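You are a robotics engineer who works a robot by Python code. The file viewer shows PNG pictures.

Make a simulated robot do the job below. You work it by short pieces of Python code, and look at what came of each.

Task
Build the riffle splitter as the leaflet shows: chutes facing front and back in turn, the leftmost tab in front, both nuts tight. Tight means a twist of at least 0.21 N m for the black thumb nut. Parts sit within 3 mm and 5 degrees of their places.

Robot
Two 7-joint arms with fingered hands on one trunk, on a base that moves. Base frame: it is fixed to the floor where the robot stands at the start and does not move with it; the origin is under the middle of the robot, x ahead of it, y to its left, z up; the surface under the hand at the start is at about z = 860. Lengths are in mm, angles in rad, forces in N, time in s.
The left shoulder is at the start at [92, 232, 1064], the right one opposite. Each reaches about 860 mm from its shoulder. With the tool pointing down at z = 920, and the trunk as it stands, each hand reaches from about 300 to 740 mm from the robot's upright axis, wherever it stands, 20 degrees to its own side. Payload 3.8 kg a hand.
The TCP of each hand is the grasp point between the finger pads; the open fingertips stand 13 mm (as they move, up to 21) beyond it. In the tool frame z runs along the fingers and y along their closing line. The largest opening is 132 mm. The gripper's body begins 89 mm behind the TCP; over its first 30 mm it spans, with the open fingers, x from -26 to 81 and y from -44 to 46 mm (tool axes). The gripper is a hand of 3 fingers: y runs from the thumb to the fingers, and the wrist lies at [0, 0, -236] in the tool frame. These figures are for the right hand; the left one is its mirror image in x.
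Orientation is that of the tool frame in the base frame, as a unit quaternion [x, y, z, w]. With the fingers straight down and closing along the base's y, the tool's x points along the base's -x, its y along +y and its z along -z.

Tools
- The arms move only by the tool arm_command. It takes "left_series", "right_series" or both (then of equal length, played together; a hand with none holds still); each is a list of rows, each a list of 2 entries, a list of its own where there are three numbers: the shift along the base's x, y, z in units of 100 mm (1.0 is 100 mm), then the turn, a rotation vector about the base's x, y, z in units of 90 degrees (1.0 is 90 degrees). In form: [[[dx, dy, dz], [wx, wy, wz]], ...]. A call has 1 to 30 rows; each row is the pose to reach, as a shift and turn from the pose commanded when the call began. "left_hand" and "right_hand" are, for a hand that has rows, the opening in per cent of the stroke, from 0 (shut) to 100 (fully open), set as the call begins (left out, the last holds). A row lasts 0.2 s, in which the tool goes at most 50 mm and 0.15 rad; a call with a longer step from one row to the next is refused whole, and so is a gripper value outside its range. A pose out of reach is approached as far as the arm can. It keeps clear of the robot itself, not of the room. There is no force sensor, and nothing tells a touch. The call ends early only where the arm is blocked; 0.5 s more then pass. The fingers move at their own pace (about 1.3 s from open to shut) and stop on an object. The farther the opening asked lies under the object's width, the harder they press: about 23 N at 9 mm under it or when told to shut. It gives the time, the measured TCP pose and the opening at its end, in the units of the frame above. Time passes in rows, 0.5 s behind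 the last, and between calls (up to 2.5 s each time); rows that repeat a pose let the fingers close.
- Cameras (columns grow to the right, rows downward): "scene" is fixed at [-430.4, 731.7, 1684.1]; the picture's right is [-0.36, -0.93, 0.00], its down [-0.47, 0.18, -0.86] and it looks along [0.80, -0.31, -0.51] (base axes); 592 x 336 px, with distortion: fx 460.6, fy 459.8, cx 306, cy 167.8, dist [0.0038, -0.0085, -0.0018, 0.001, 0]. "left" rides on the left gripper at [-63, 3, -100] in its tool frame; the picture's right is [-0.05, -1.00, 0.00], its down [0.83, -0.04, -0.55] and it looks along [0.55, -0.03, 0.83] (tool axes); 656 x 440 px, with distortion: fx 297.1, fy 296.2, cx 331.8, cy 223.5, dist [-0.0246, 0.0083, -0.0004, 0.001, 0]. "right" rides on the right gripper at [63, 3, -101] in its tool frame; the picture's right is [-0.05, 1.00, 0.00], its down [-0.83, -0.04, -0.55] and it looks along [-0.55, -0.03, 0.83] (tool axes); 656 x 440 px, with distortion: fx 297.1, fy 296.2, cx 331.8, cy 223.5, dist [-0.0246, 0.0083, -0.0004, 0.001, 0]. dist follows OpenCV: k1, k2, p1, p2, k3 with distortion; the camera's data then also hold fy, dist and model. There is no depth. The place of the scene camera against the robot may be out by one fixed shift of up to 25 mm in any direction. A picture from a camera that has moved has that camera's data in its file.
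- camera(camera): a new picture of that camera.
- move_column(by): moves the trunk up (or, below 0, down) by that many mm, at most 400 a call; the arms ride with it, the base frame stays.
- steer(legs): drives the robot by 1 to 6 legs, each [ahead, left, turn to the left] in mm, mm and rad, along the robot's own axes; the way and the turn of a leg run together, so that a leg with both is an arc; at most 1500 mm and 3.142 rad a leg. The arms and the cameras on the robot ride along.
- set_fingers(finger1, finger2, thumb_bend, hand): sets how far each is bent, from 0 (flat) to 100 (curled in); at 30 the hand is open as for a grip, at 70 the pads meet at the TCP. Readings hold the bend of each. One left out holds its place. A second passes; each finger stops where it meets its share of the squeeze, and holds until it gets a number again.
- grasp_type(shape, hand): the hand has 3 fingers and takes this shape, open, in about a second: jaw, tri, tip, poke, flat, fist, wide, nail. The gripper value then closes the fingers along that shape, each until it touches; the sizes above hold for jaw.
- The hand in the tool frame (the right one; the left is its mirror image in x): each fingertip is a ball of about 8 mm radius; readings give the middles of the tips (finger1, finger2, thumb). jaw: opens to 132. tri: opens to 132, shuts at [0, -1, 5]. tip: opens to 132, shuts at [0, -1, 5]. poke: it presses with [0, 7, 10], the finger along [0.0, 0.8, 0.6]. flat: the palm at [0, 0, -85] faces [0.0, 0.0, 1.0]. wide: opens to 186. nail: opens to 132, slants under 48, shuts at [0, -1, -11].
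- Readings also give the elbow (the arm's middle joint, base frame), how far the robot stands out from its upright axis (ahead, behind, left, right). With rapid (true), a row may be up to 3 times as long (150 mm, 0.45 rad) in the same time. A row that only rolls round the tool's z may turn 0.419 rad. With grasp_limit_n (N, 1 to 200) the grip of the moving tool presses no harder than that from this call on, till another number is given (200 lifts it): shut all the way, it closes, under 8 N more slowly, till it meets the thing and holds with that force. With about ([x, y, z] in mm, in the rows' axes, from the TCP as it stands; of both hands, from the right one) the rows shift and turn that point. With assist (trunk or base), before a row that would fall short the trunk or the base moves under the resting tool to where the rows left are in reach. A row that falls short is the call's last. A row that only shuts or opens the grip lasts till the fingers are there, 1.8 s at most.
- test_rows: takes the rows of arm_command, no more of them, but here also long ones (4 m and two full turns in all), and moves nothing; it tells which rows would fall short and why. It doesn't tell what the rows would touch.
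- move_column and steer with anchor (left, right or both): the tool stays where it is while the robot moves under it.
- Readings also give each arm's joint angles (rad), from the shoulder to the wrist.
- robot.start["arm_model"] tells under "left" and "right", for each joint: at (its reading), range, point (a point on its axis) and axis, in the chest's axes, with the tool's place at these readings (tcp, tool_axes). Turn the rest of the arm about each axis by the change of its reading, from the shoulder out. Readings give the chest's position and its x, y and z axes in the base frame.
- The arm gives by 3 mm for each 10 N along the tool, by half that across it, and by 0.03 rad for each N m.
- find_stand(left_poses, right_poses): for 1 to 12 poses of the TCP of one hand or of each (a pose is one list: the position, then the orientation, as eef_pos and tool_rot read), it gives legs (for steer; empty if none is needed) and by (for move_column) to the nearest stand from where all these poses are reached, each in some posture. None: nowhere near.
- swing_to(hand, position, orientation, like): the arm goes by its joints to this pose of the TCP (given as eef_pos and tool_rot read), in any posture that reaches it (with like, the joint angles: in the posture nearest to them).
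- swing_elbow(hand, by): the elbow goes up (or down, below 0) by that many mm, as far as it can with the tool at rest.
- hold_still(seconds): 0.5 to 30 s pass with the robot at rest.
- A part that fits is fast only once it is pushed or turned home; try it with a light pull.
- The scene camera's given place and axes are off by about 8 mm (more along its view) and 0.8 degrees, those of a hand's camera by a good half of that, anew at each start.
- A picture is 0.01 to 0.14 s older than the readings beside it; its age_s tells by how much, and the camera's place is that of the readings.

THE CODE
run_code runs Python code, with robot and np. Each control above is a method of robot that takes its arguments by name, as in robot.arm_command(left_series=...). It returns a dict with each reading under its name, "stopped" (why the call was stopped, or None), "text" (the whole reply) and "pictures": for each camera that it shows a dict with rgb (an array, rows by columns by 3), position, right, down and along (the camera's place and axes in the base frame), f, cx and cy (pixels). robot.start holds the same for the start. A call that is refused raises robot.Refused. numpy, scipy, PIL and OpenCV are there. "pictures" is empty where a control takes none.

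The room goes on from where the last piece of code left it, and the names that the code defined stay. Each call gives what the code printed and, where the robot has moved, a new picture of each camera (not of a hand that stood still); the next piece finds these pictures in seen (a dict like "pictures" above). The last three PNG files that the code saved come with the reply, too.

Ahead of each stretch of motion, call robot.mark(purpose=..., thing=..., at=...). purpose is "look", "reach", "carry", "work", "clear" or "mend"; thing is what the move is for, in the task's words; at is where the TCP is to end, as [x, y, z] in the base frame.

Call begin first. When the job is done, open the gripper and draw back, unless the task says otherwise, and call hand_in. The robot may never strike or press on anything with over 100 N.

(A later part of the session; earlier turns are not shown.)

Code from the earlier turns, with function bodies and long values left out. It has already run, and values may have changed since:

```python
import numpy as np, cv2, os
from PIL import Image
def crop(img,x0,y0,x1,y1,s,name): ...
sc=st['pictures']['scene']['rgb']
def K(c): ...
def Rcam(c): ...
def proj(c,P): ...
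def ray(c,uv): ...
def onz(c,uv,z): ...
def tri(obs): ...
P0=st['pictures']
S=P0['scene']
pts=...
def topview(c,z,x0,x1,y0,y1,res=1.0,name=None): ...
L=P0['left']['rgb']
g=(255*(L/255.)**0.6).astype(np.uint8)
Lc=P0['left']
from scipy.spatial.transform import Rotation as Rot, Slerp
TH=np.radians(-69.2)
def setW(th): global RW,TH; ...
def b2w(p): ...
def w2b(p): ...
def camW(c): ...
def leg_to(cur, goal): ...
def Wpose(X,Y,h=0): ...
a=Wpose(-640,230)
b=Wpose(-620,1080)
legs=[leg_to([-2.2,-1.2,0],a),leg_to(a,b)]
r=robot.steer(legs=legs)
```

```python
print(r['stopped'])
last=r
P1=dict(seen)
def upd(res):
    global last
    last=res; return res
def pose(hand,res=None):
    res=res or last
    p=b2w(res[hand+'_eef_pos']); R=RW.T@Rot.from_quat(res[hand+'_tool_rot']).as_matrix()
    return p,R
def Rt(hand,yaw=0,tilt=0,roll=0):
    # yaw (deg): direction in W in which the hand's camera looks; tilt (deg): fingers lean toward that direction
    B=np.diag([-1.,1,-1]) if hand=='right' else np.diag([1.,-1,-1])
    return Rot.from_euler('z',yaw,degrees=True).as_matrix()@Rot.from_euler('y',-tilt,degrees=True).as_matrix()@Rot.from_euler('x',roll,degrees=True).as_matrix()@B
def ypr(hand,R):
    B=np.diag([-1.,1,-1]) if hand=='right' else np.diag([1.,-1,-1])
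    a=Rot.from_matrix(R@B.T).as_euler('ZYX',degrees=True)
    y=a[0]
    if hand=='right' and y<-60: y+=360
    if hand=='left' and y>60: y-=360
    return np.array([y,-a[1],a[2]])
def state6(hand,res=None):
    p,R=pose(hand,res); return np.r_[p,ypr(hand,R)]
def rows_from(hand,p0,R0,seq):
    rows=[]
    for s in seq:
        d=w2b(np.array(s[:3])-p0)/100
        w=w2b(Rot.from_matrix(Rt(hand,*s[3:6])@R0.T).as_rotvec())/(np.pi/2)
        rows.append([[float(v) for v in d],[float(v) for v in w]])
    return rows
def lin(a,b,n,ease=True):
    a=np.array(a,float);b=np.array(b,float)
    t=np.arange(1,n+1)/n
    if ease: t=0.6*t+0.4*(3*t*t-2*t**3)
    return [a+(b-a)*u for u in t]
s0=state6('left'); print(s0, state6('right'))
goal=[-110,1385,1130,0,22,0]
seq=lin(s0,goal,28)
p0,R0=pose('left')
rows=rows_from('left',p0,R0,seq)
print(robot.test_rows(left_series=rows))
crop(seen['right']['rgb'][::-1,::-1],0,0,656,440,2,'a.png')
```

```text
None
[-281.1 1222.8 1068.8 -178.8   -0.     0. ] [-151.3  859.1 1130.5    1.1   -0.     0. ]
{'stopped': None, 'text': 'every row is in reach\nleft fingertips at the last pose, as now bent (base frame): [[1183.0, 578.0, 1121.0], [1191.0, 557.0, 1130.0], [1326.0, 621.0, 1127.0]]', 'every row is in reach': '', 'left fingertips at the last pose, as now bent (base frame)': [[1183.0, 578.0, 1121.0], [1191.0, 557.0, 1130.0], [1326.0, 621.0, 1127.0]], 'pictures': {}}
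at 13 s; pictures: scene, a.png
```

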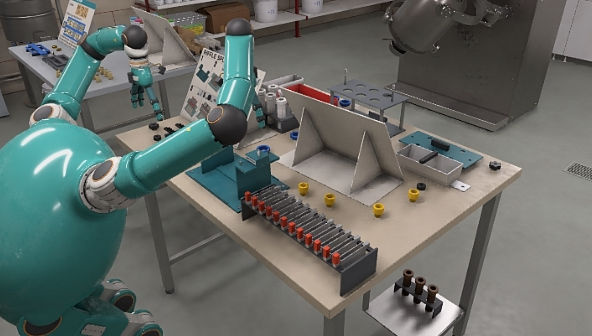

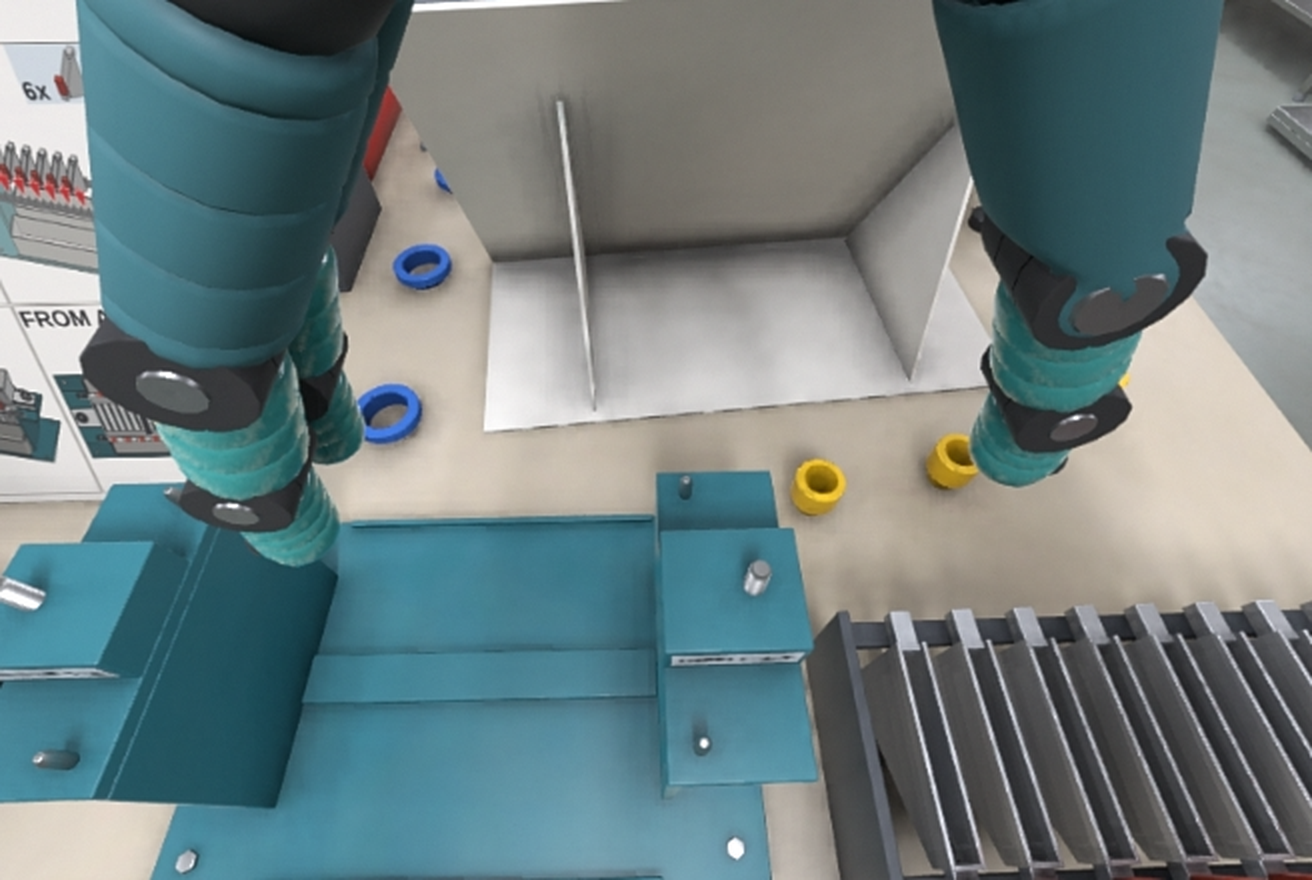

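```python
robot.mark(purpose='look',thing='leaflet',at=list(w2b(goal[:3])))
r=upd(robot.arm_command(left_series=rows))
print(r['stopped'],state6('left'),r['left_joint angles'])
P2=r['pictures']
def up(img,x0,y0,x1,y1,s,name,gamma=1.0):
    # crop given in true pixel coordinates, shown turned by 180 degrees
    a=img[y0:y1,x0:x1][::-1,::-1]
    if gamma!=1: a=(255*(a/255.)**gamma).astype(np.uint8)
    Image.fromarray(np.ascontiguousarray(a)).resize(((x1-x0)*s,(y1-y0)*s),Image.LANCZOS).save(name)
up(P2['left']['rgb'],130,100,530,440,4,'a.png')
```

```text
None [-111.8 1384.7 1131.9    0.2   21.9   -0.2] [2.707, 1.51, -1.532, 1.712, -1.288, 1.702, 2.342]
Traceback (most recent call last):
  File "code7", line 11, in <module>
    up(P2['left']['rgb'],130,100,530,440,4,'a.png')
       ~~^^^^^^^^
KeyError: 'left'
at 19 s; pictures: scene, left
```

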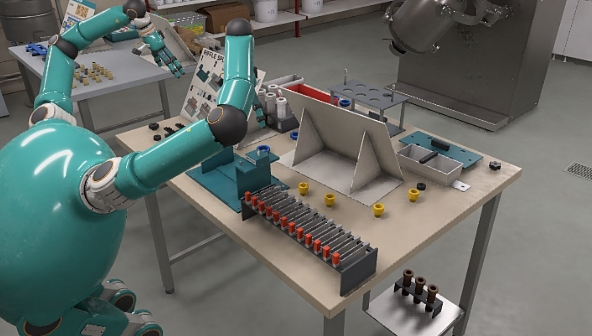

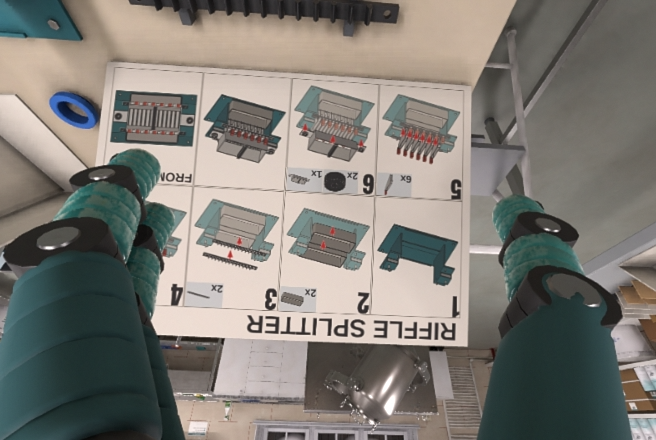

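```python
P2=dict(seen)
I=P2['left']['rgb']
up(I,270,190,480,330,7,'a.png')
up(I,270,70,480,205,7,'b.png')
up(I,100,60,300,320,5,'c.png')
```

```text
at 19 s; pictures: a.png, b.png, c.png
```

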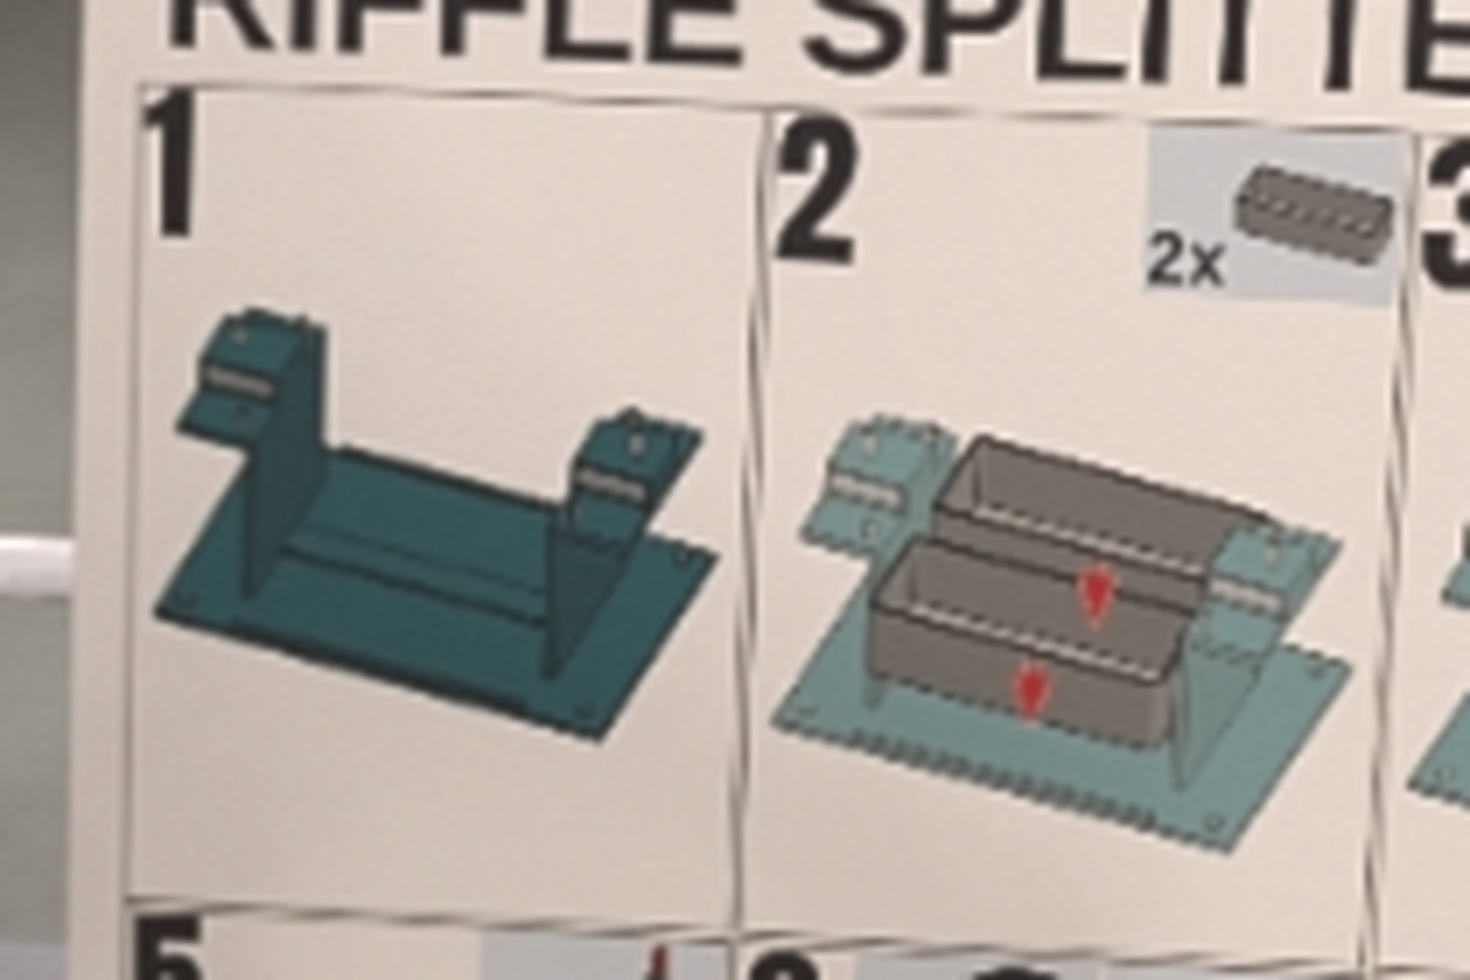

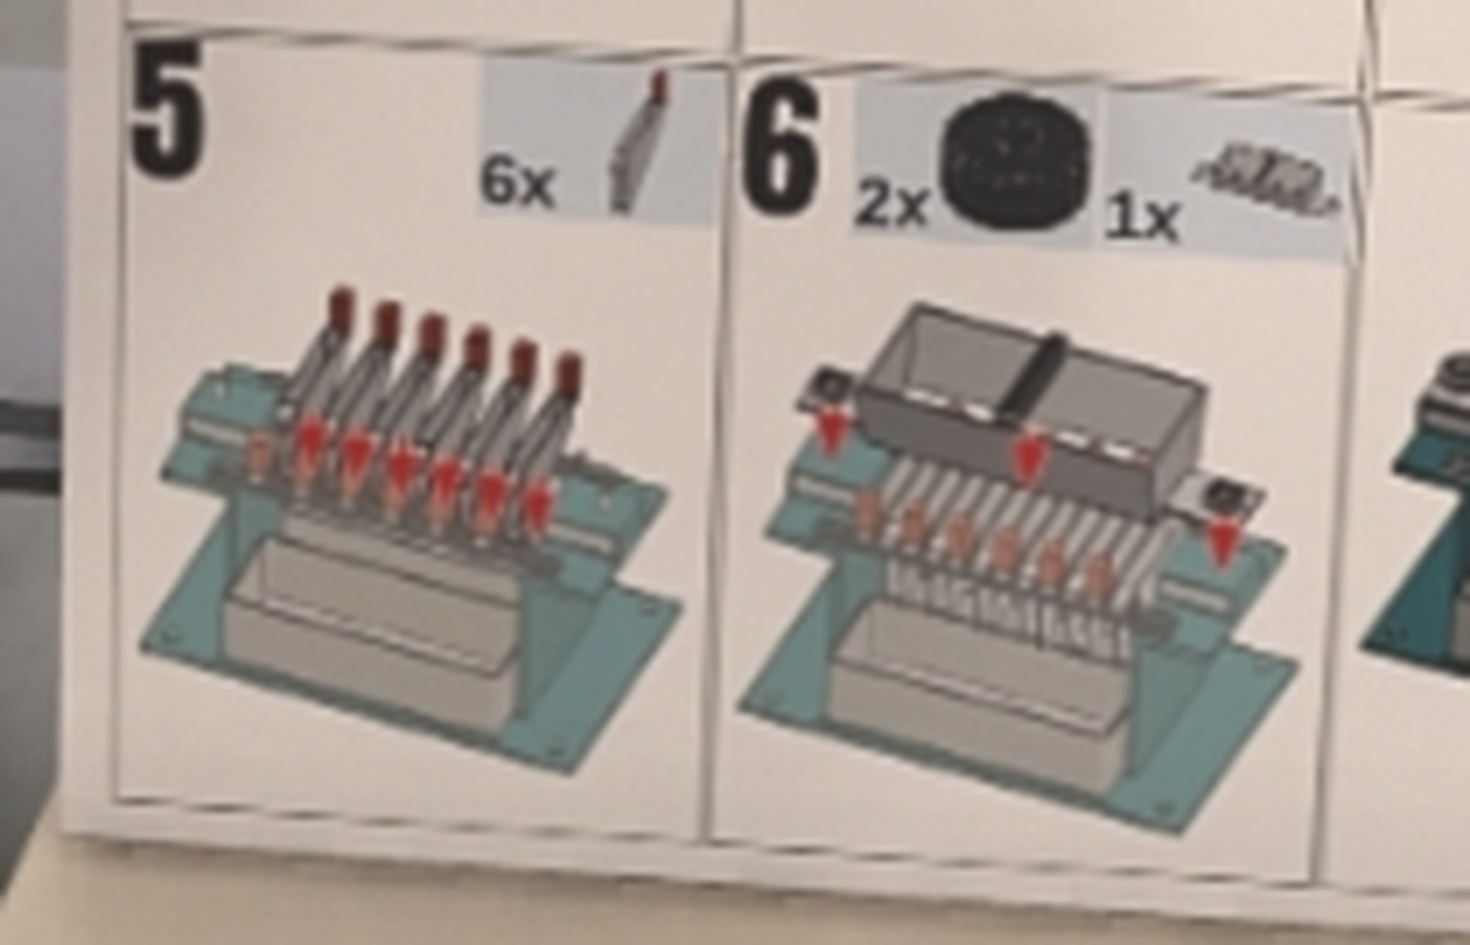

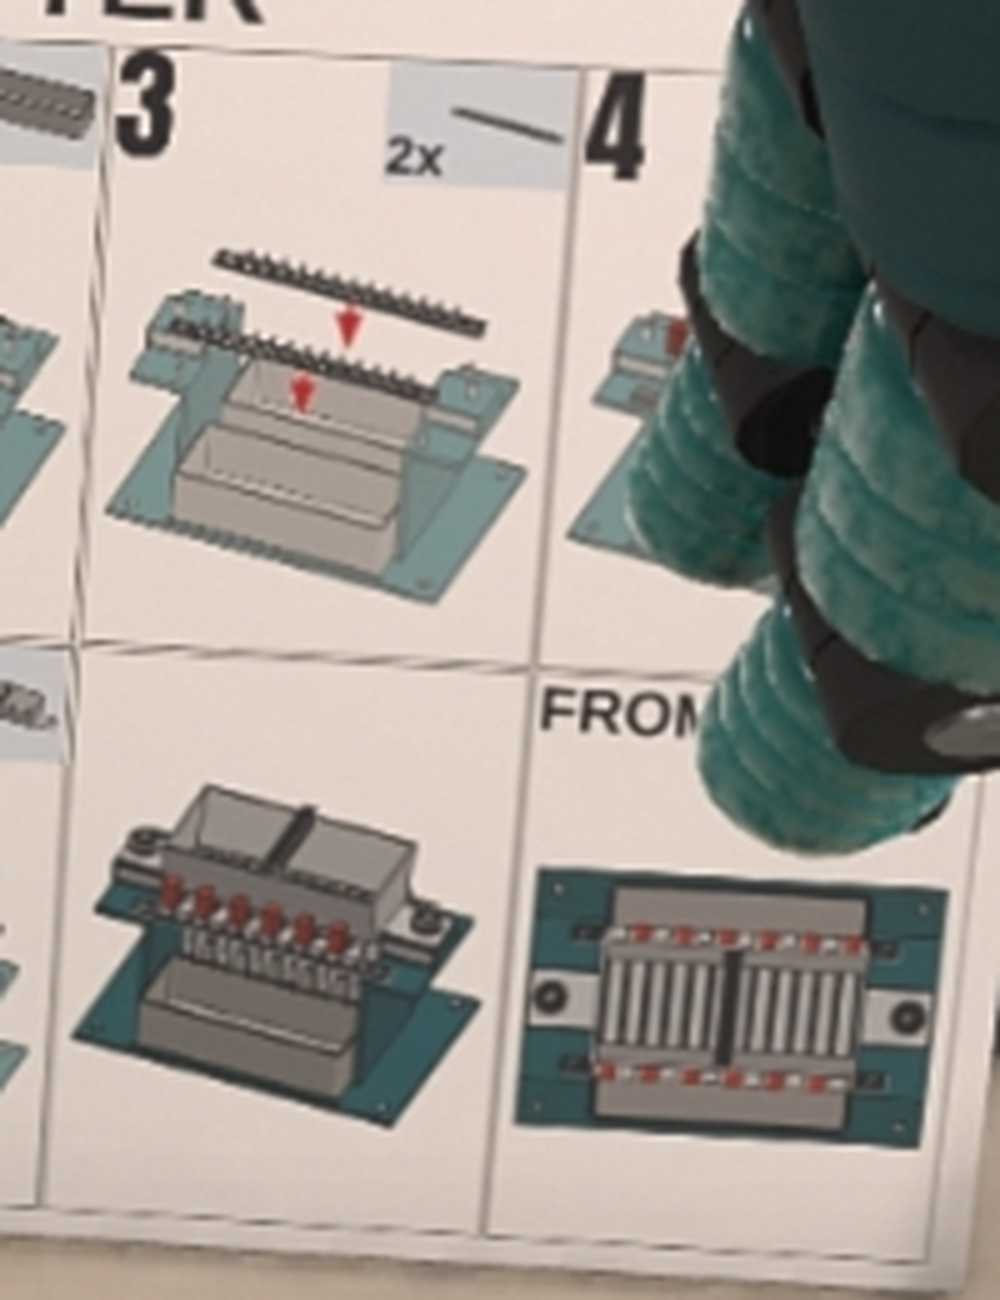

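```python
S2=P2['scene']; sc2=S2['rgb']
crop(sc2,250,55,420,165,8,'a.png')
crop(sc2,360,110,530,230,8,'b.png')
SW=camW(S2)
for z in (860,900,920,940):
    print(z, onz(SW,[(263,85),(295,75),(303,79),(279,87)],z)[:,:2].ravel())
R0W=camW(P0['right'])
for z in (860,900,920):
    print('panA',z,onz(R0W,[(431,314),(471,303),(442,335),(484,327),(457,388)],z)[:,:2].ravel())
print('hopper',onz(R0W,[(343.5,200.5),(422,169.5),(457.5,282),(396.5,300)],920)[:,:2].ravel(), onz(R0W,[(366,144.5)],863))
print('nut',onz(R0W,[(462,176)],875))
print('table',onz(R0W,[(166.5,168),(340,390),(525,0)],860))
print(onz(SW,[(68,97),(8,48),(196,65)],860))
print('floor',onz(SW,[(400,108),(495,132),(535,105),(590,60),(590,335),(590,175),(300,40),(210,50)],0))
topview(SW,860,-500,1100,100,2300,1.6,'c.png');
```

```text
860 [ 504.6 1664.6  726.1 1670.9  715.7 1594.7  546.8 1587.6]
900 [ 439.4 1576.9  650.2 1582.9  640.3 1510.4  479.6 1503.6]
920 [ 406.9 1533.   612.3 1538.9  602.6 1468.3  446.  1461.6]
940 [ 374.3 1489.2  574.4 1494.9  565.  1426.1  412.5 1419.6]
panA 860 [ 381.7  790.4  307.3  790.1  376.1  863.5  294.8  872.2  386.3 1087.4]
panA 900 [ 380.6  737.2  314.3  736.9  375.6  802.4  303.1  810.1  384.7 1002. ]
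panA 920 [380.  710.6 317.7 710.3 375.4 771.8 307.2 779.1 383.9 959.3]
hopper [428.2 464.6 332.7 463.1 328.6 656.2 420.6 657. ] [[381.9 431.6 863. ]]
nut [[281.5 516.7 875. ]]
table [[636.8 355.1 860. ]
 [648.  980.2 860. ]
 [184.6 356.2 860. ]]
[[-289.7 2160.   860. ]
 [-289.3 3282.3  860. ]
 [ 419.9 2179.6  860. ]]
floor [[2472.3 2212.6   -0. ]
 [2648.3 1365.4    0. ]
 [3463.3 1404.3    0. ]
 [5316.5 1591.     0. ]
 [1034.9   39.4    0. ]
 [2497.2  569.6    0. ]
 [3354.4 4606.7    0. ]
 [2182.3 5021.3    0. ]]
at 19 s; pictures: a.png, b.png, c.png
```

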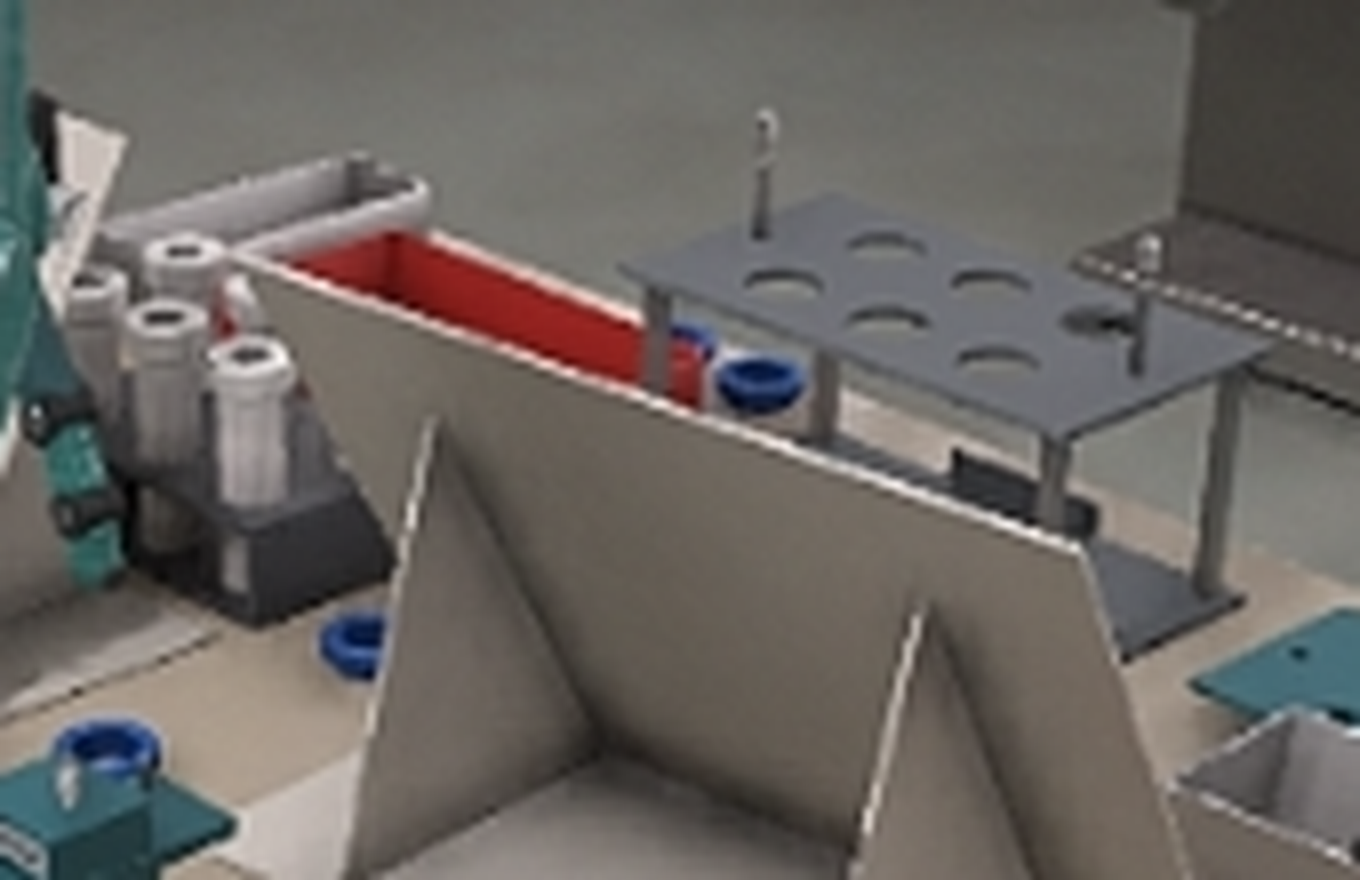

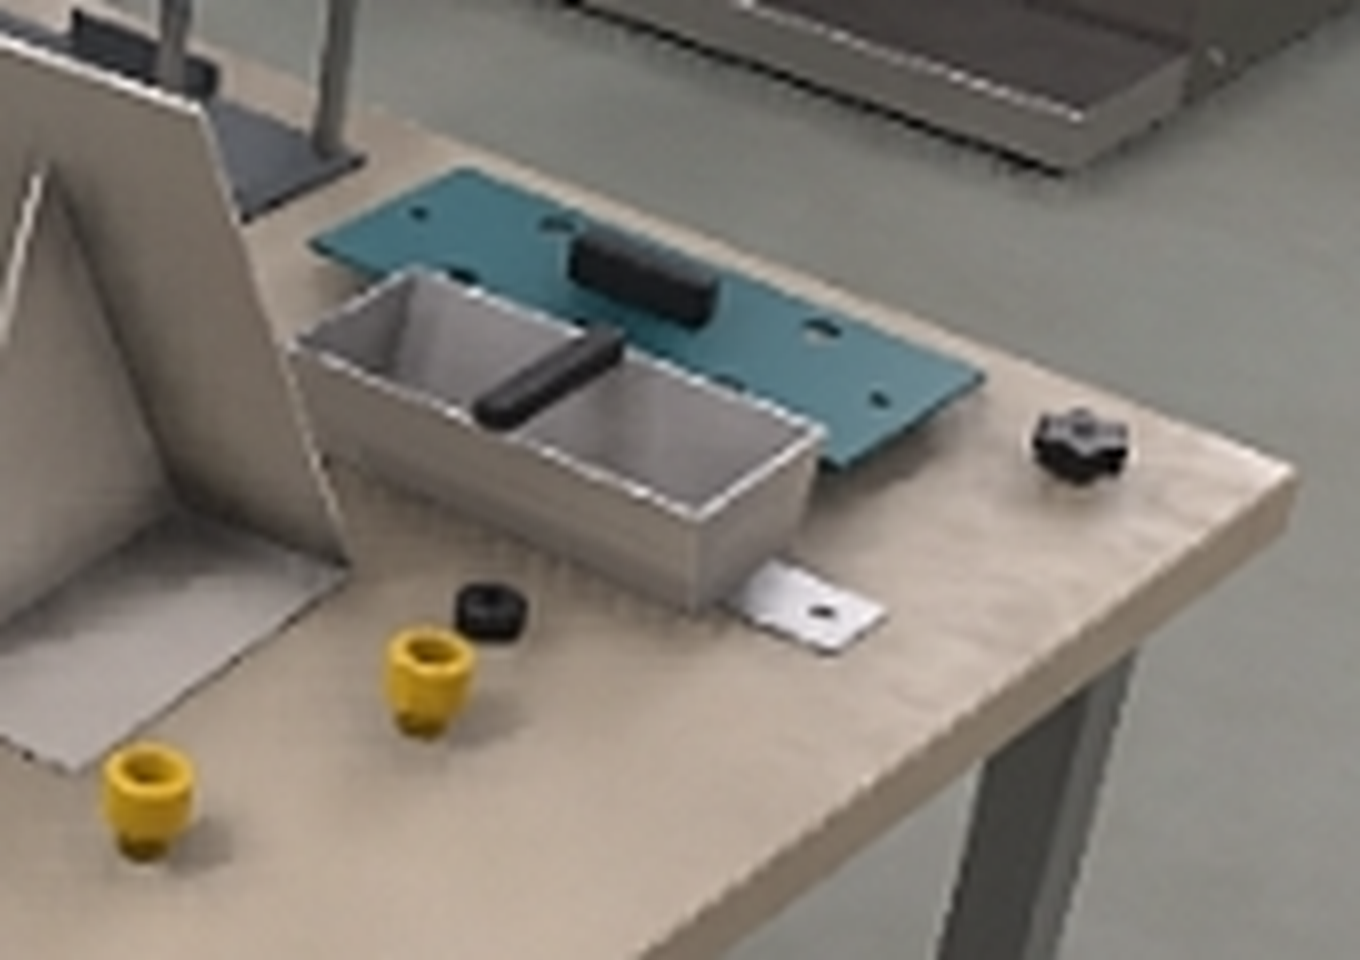

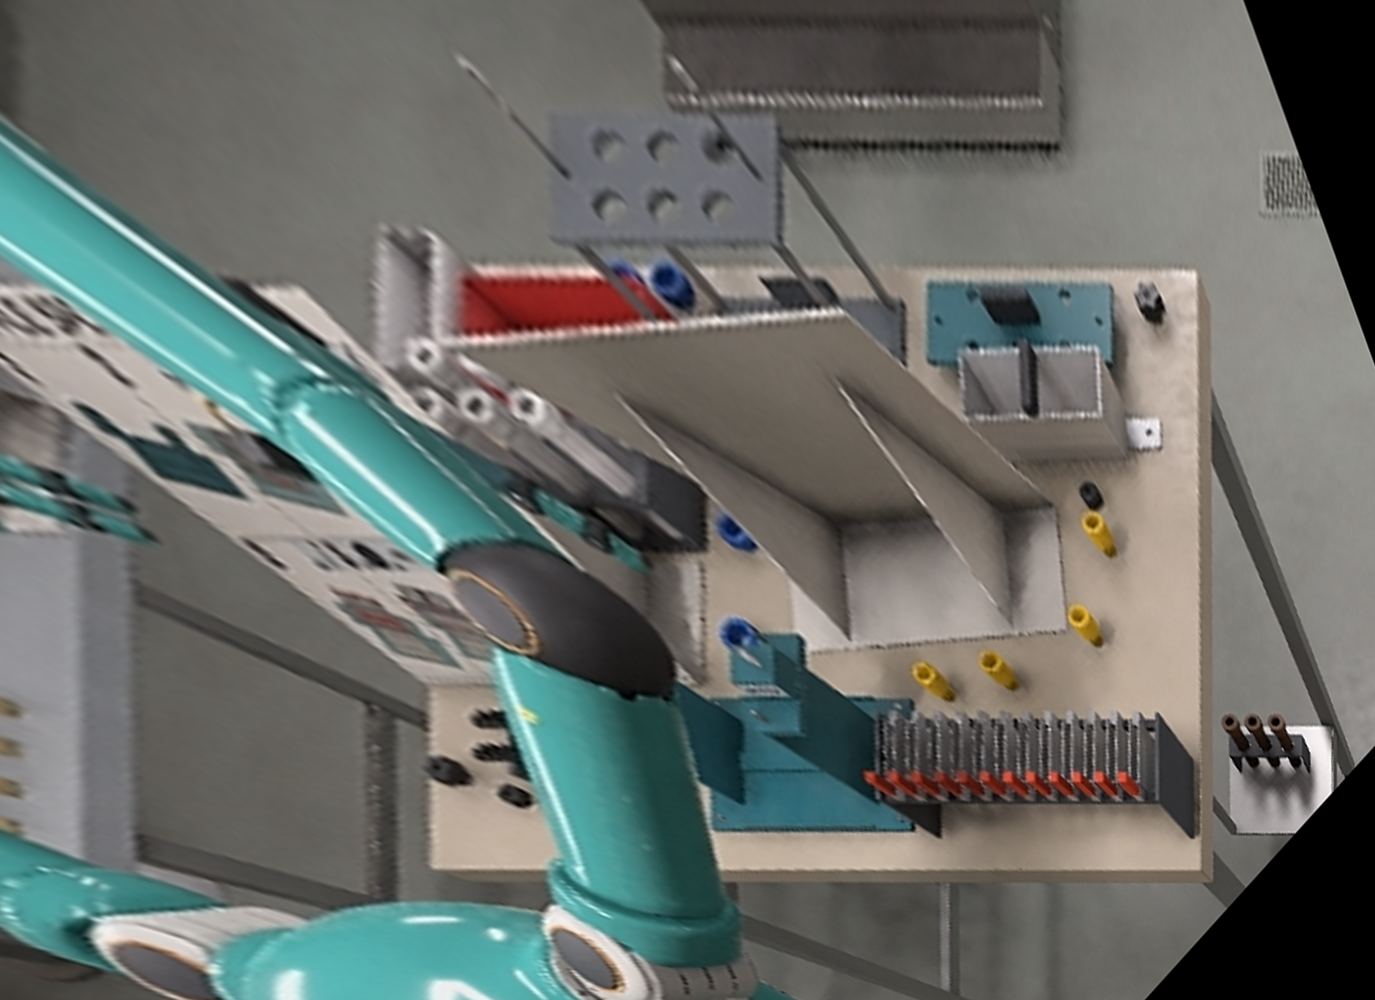

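```python
from PIL import ImageDraw
def zoom(img,x0,y0,x1,y1,s,name,gamma=1.0,pts=None,lines=None,step=None):
    a=img[y0:y1,x0:x1]
    if gamma!=1: a=(255*(a/255.)**gamma).astype(np.uint8)
    im=Image.fromarray(np.ascontiguousarray(a)).resize(((x1-x0)*s,(y1-y0)*s),Image.BICUBIC)
    d=ImageDraw.Draw(im)
    step=step or (10 if s>=5 else 20)
    f=lambda u,v:((u-x0+0.5)*s,(v-y0+0.5)*s)
    for u in range(-(-x0//step)*step,x1,step):
        X=f(u,0)[0]; d.line([(X,0),(X,7)],fill=(255,255,0)); d.text((X+2,7),str(u),fill=(255,255,0))
    for v in range(-(-y0//step)*step,y1,step):
        Y=f(0,v)[1]; d.line([(0,Y),(7,Y)],fill=(255,255,0)); d.text((9,Y-5),str(v),fill=(255,255,0))
    if pts is not None:
        for u,v in pts:
            X,Y=f(u,v); d.line([(X-4,Y),(X+4,Y)],fill=(255,0,255)); d.line([(X,Y-4),(X,Y+4)],fill=(255,0,255))
    if lines is not None:
        for l in lines: d.line([f(*p) for p in l],fill=(255,0,255))
    im.save(name)
    print(name,'u=%g+X/%d  v=%g+Y/%d'%(x0-0.5,s,y0-0.5,s))
zoom(P1['right']['rgb'],230,0,430,220,6,'a.png')
zoom(P1['right']['rgb'],456,0,656,220,6,'b.png')
zoom(sc,175,115,300,220,10,'c.png',0.8)
SW=camW(S); R1=camW(P1['right'])
print('grey rack top corner',tri([(SW,(384,109)),(R0W,(336.5,414))]))
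print('grey rack top corner',tri([(SW,(408.5,98)),(R0W,(336.5,414))]))
print('grey rack top corner',tri([(SW,(384,109)),(R0W,(431,397))]))
print('post',tri([(SW,(392,102)),(R0W,(385,414))]))
print('leaf top',tri([(SW,(265.5,72)),(camW(P2['left']),(150,333))]),tri([(SW,(203.5,48)),(camW(P2['left']),(468,347))]))
print('leaf2 top',tri([(SW,(278.5,87)),(R1,(452,434))]))
```

```text
a.png u=229.5+X/6  v=-0.5+Y/6
b.png u=455.5+X/6  v=-0.5+Y/6
c.png u=174.5+X/10  v=114.5+Y/10
grey rack top corner (array([ 672.6, 1015.8,  890.4]), [array([-0. , -1.2]), array([ 0.2, -2.4])])
grey rack top corner (array([601.1, 843.3, 991.2]), [array([0.2, 3.6]), array([-0.2,  9.2])])
grey rack top corner (array([ 426.7,  823.2, 1002.7]), [array([0.4, 3.4]), array([1.3, 9.1])])
post (array([514.8, 857.1, 997.4]), [array([0.2, 2.9]), array([0.4, 7.4])])
leaf top (array([ 163.9, 1187. , 1121.1]), [array([-0.1,  1. ]), array([-0.1,  3.3])]) (array([ 121.2, 1545.5, 1138.1]), [array([0.4, 2.2]), array([3.8, 8.9])])
leaf2 top (array([  25.9,  940.2, 1155.6]), [array([-0.2,  4.1]), array([ 9.2, 22.4])])
at 19 s; pictures: a.png, b.png, c.png
```

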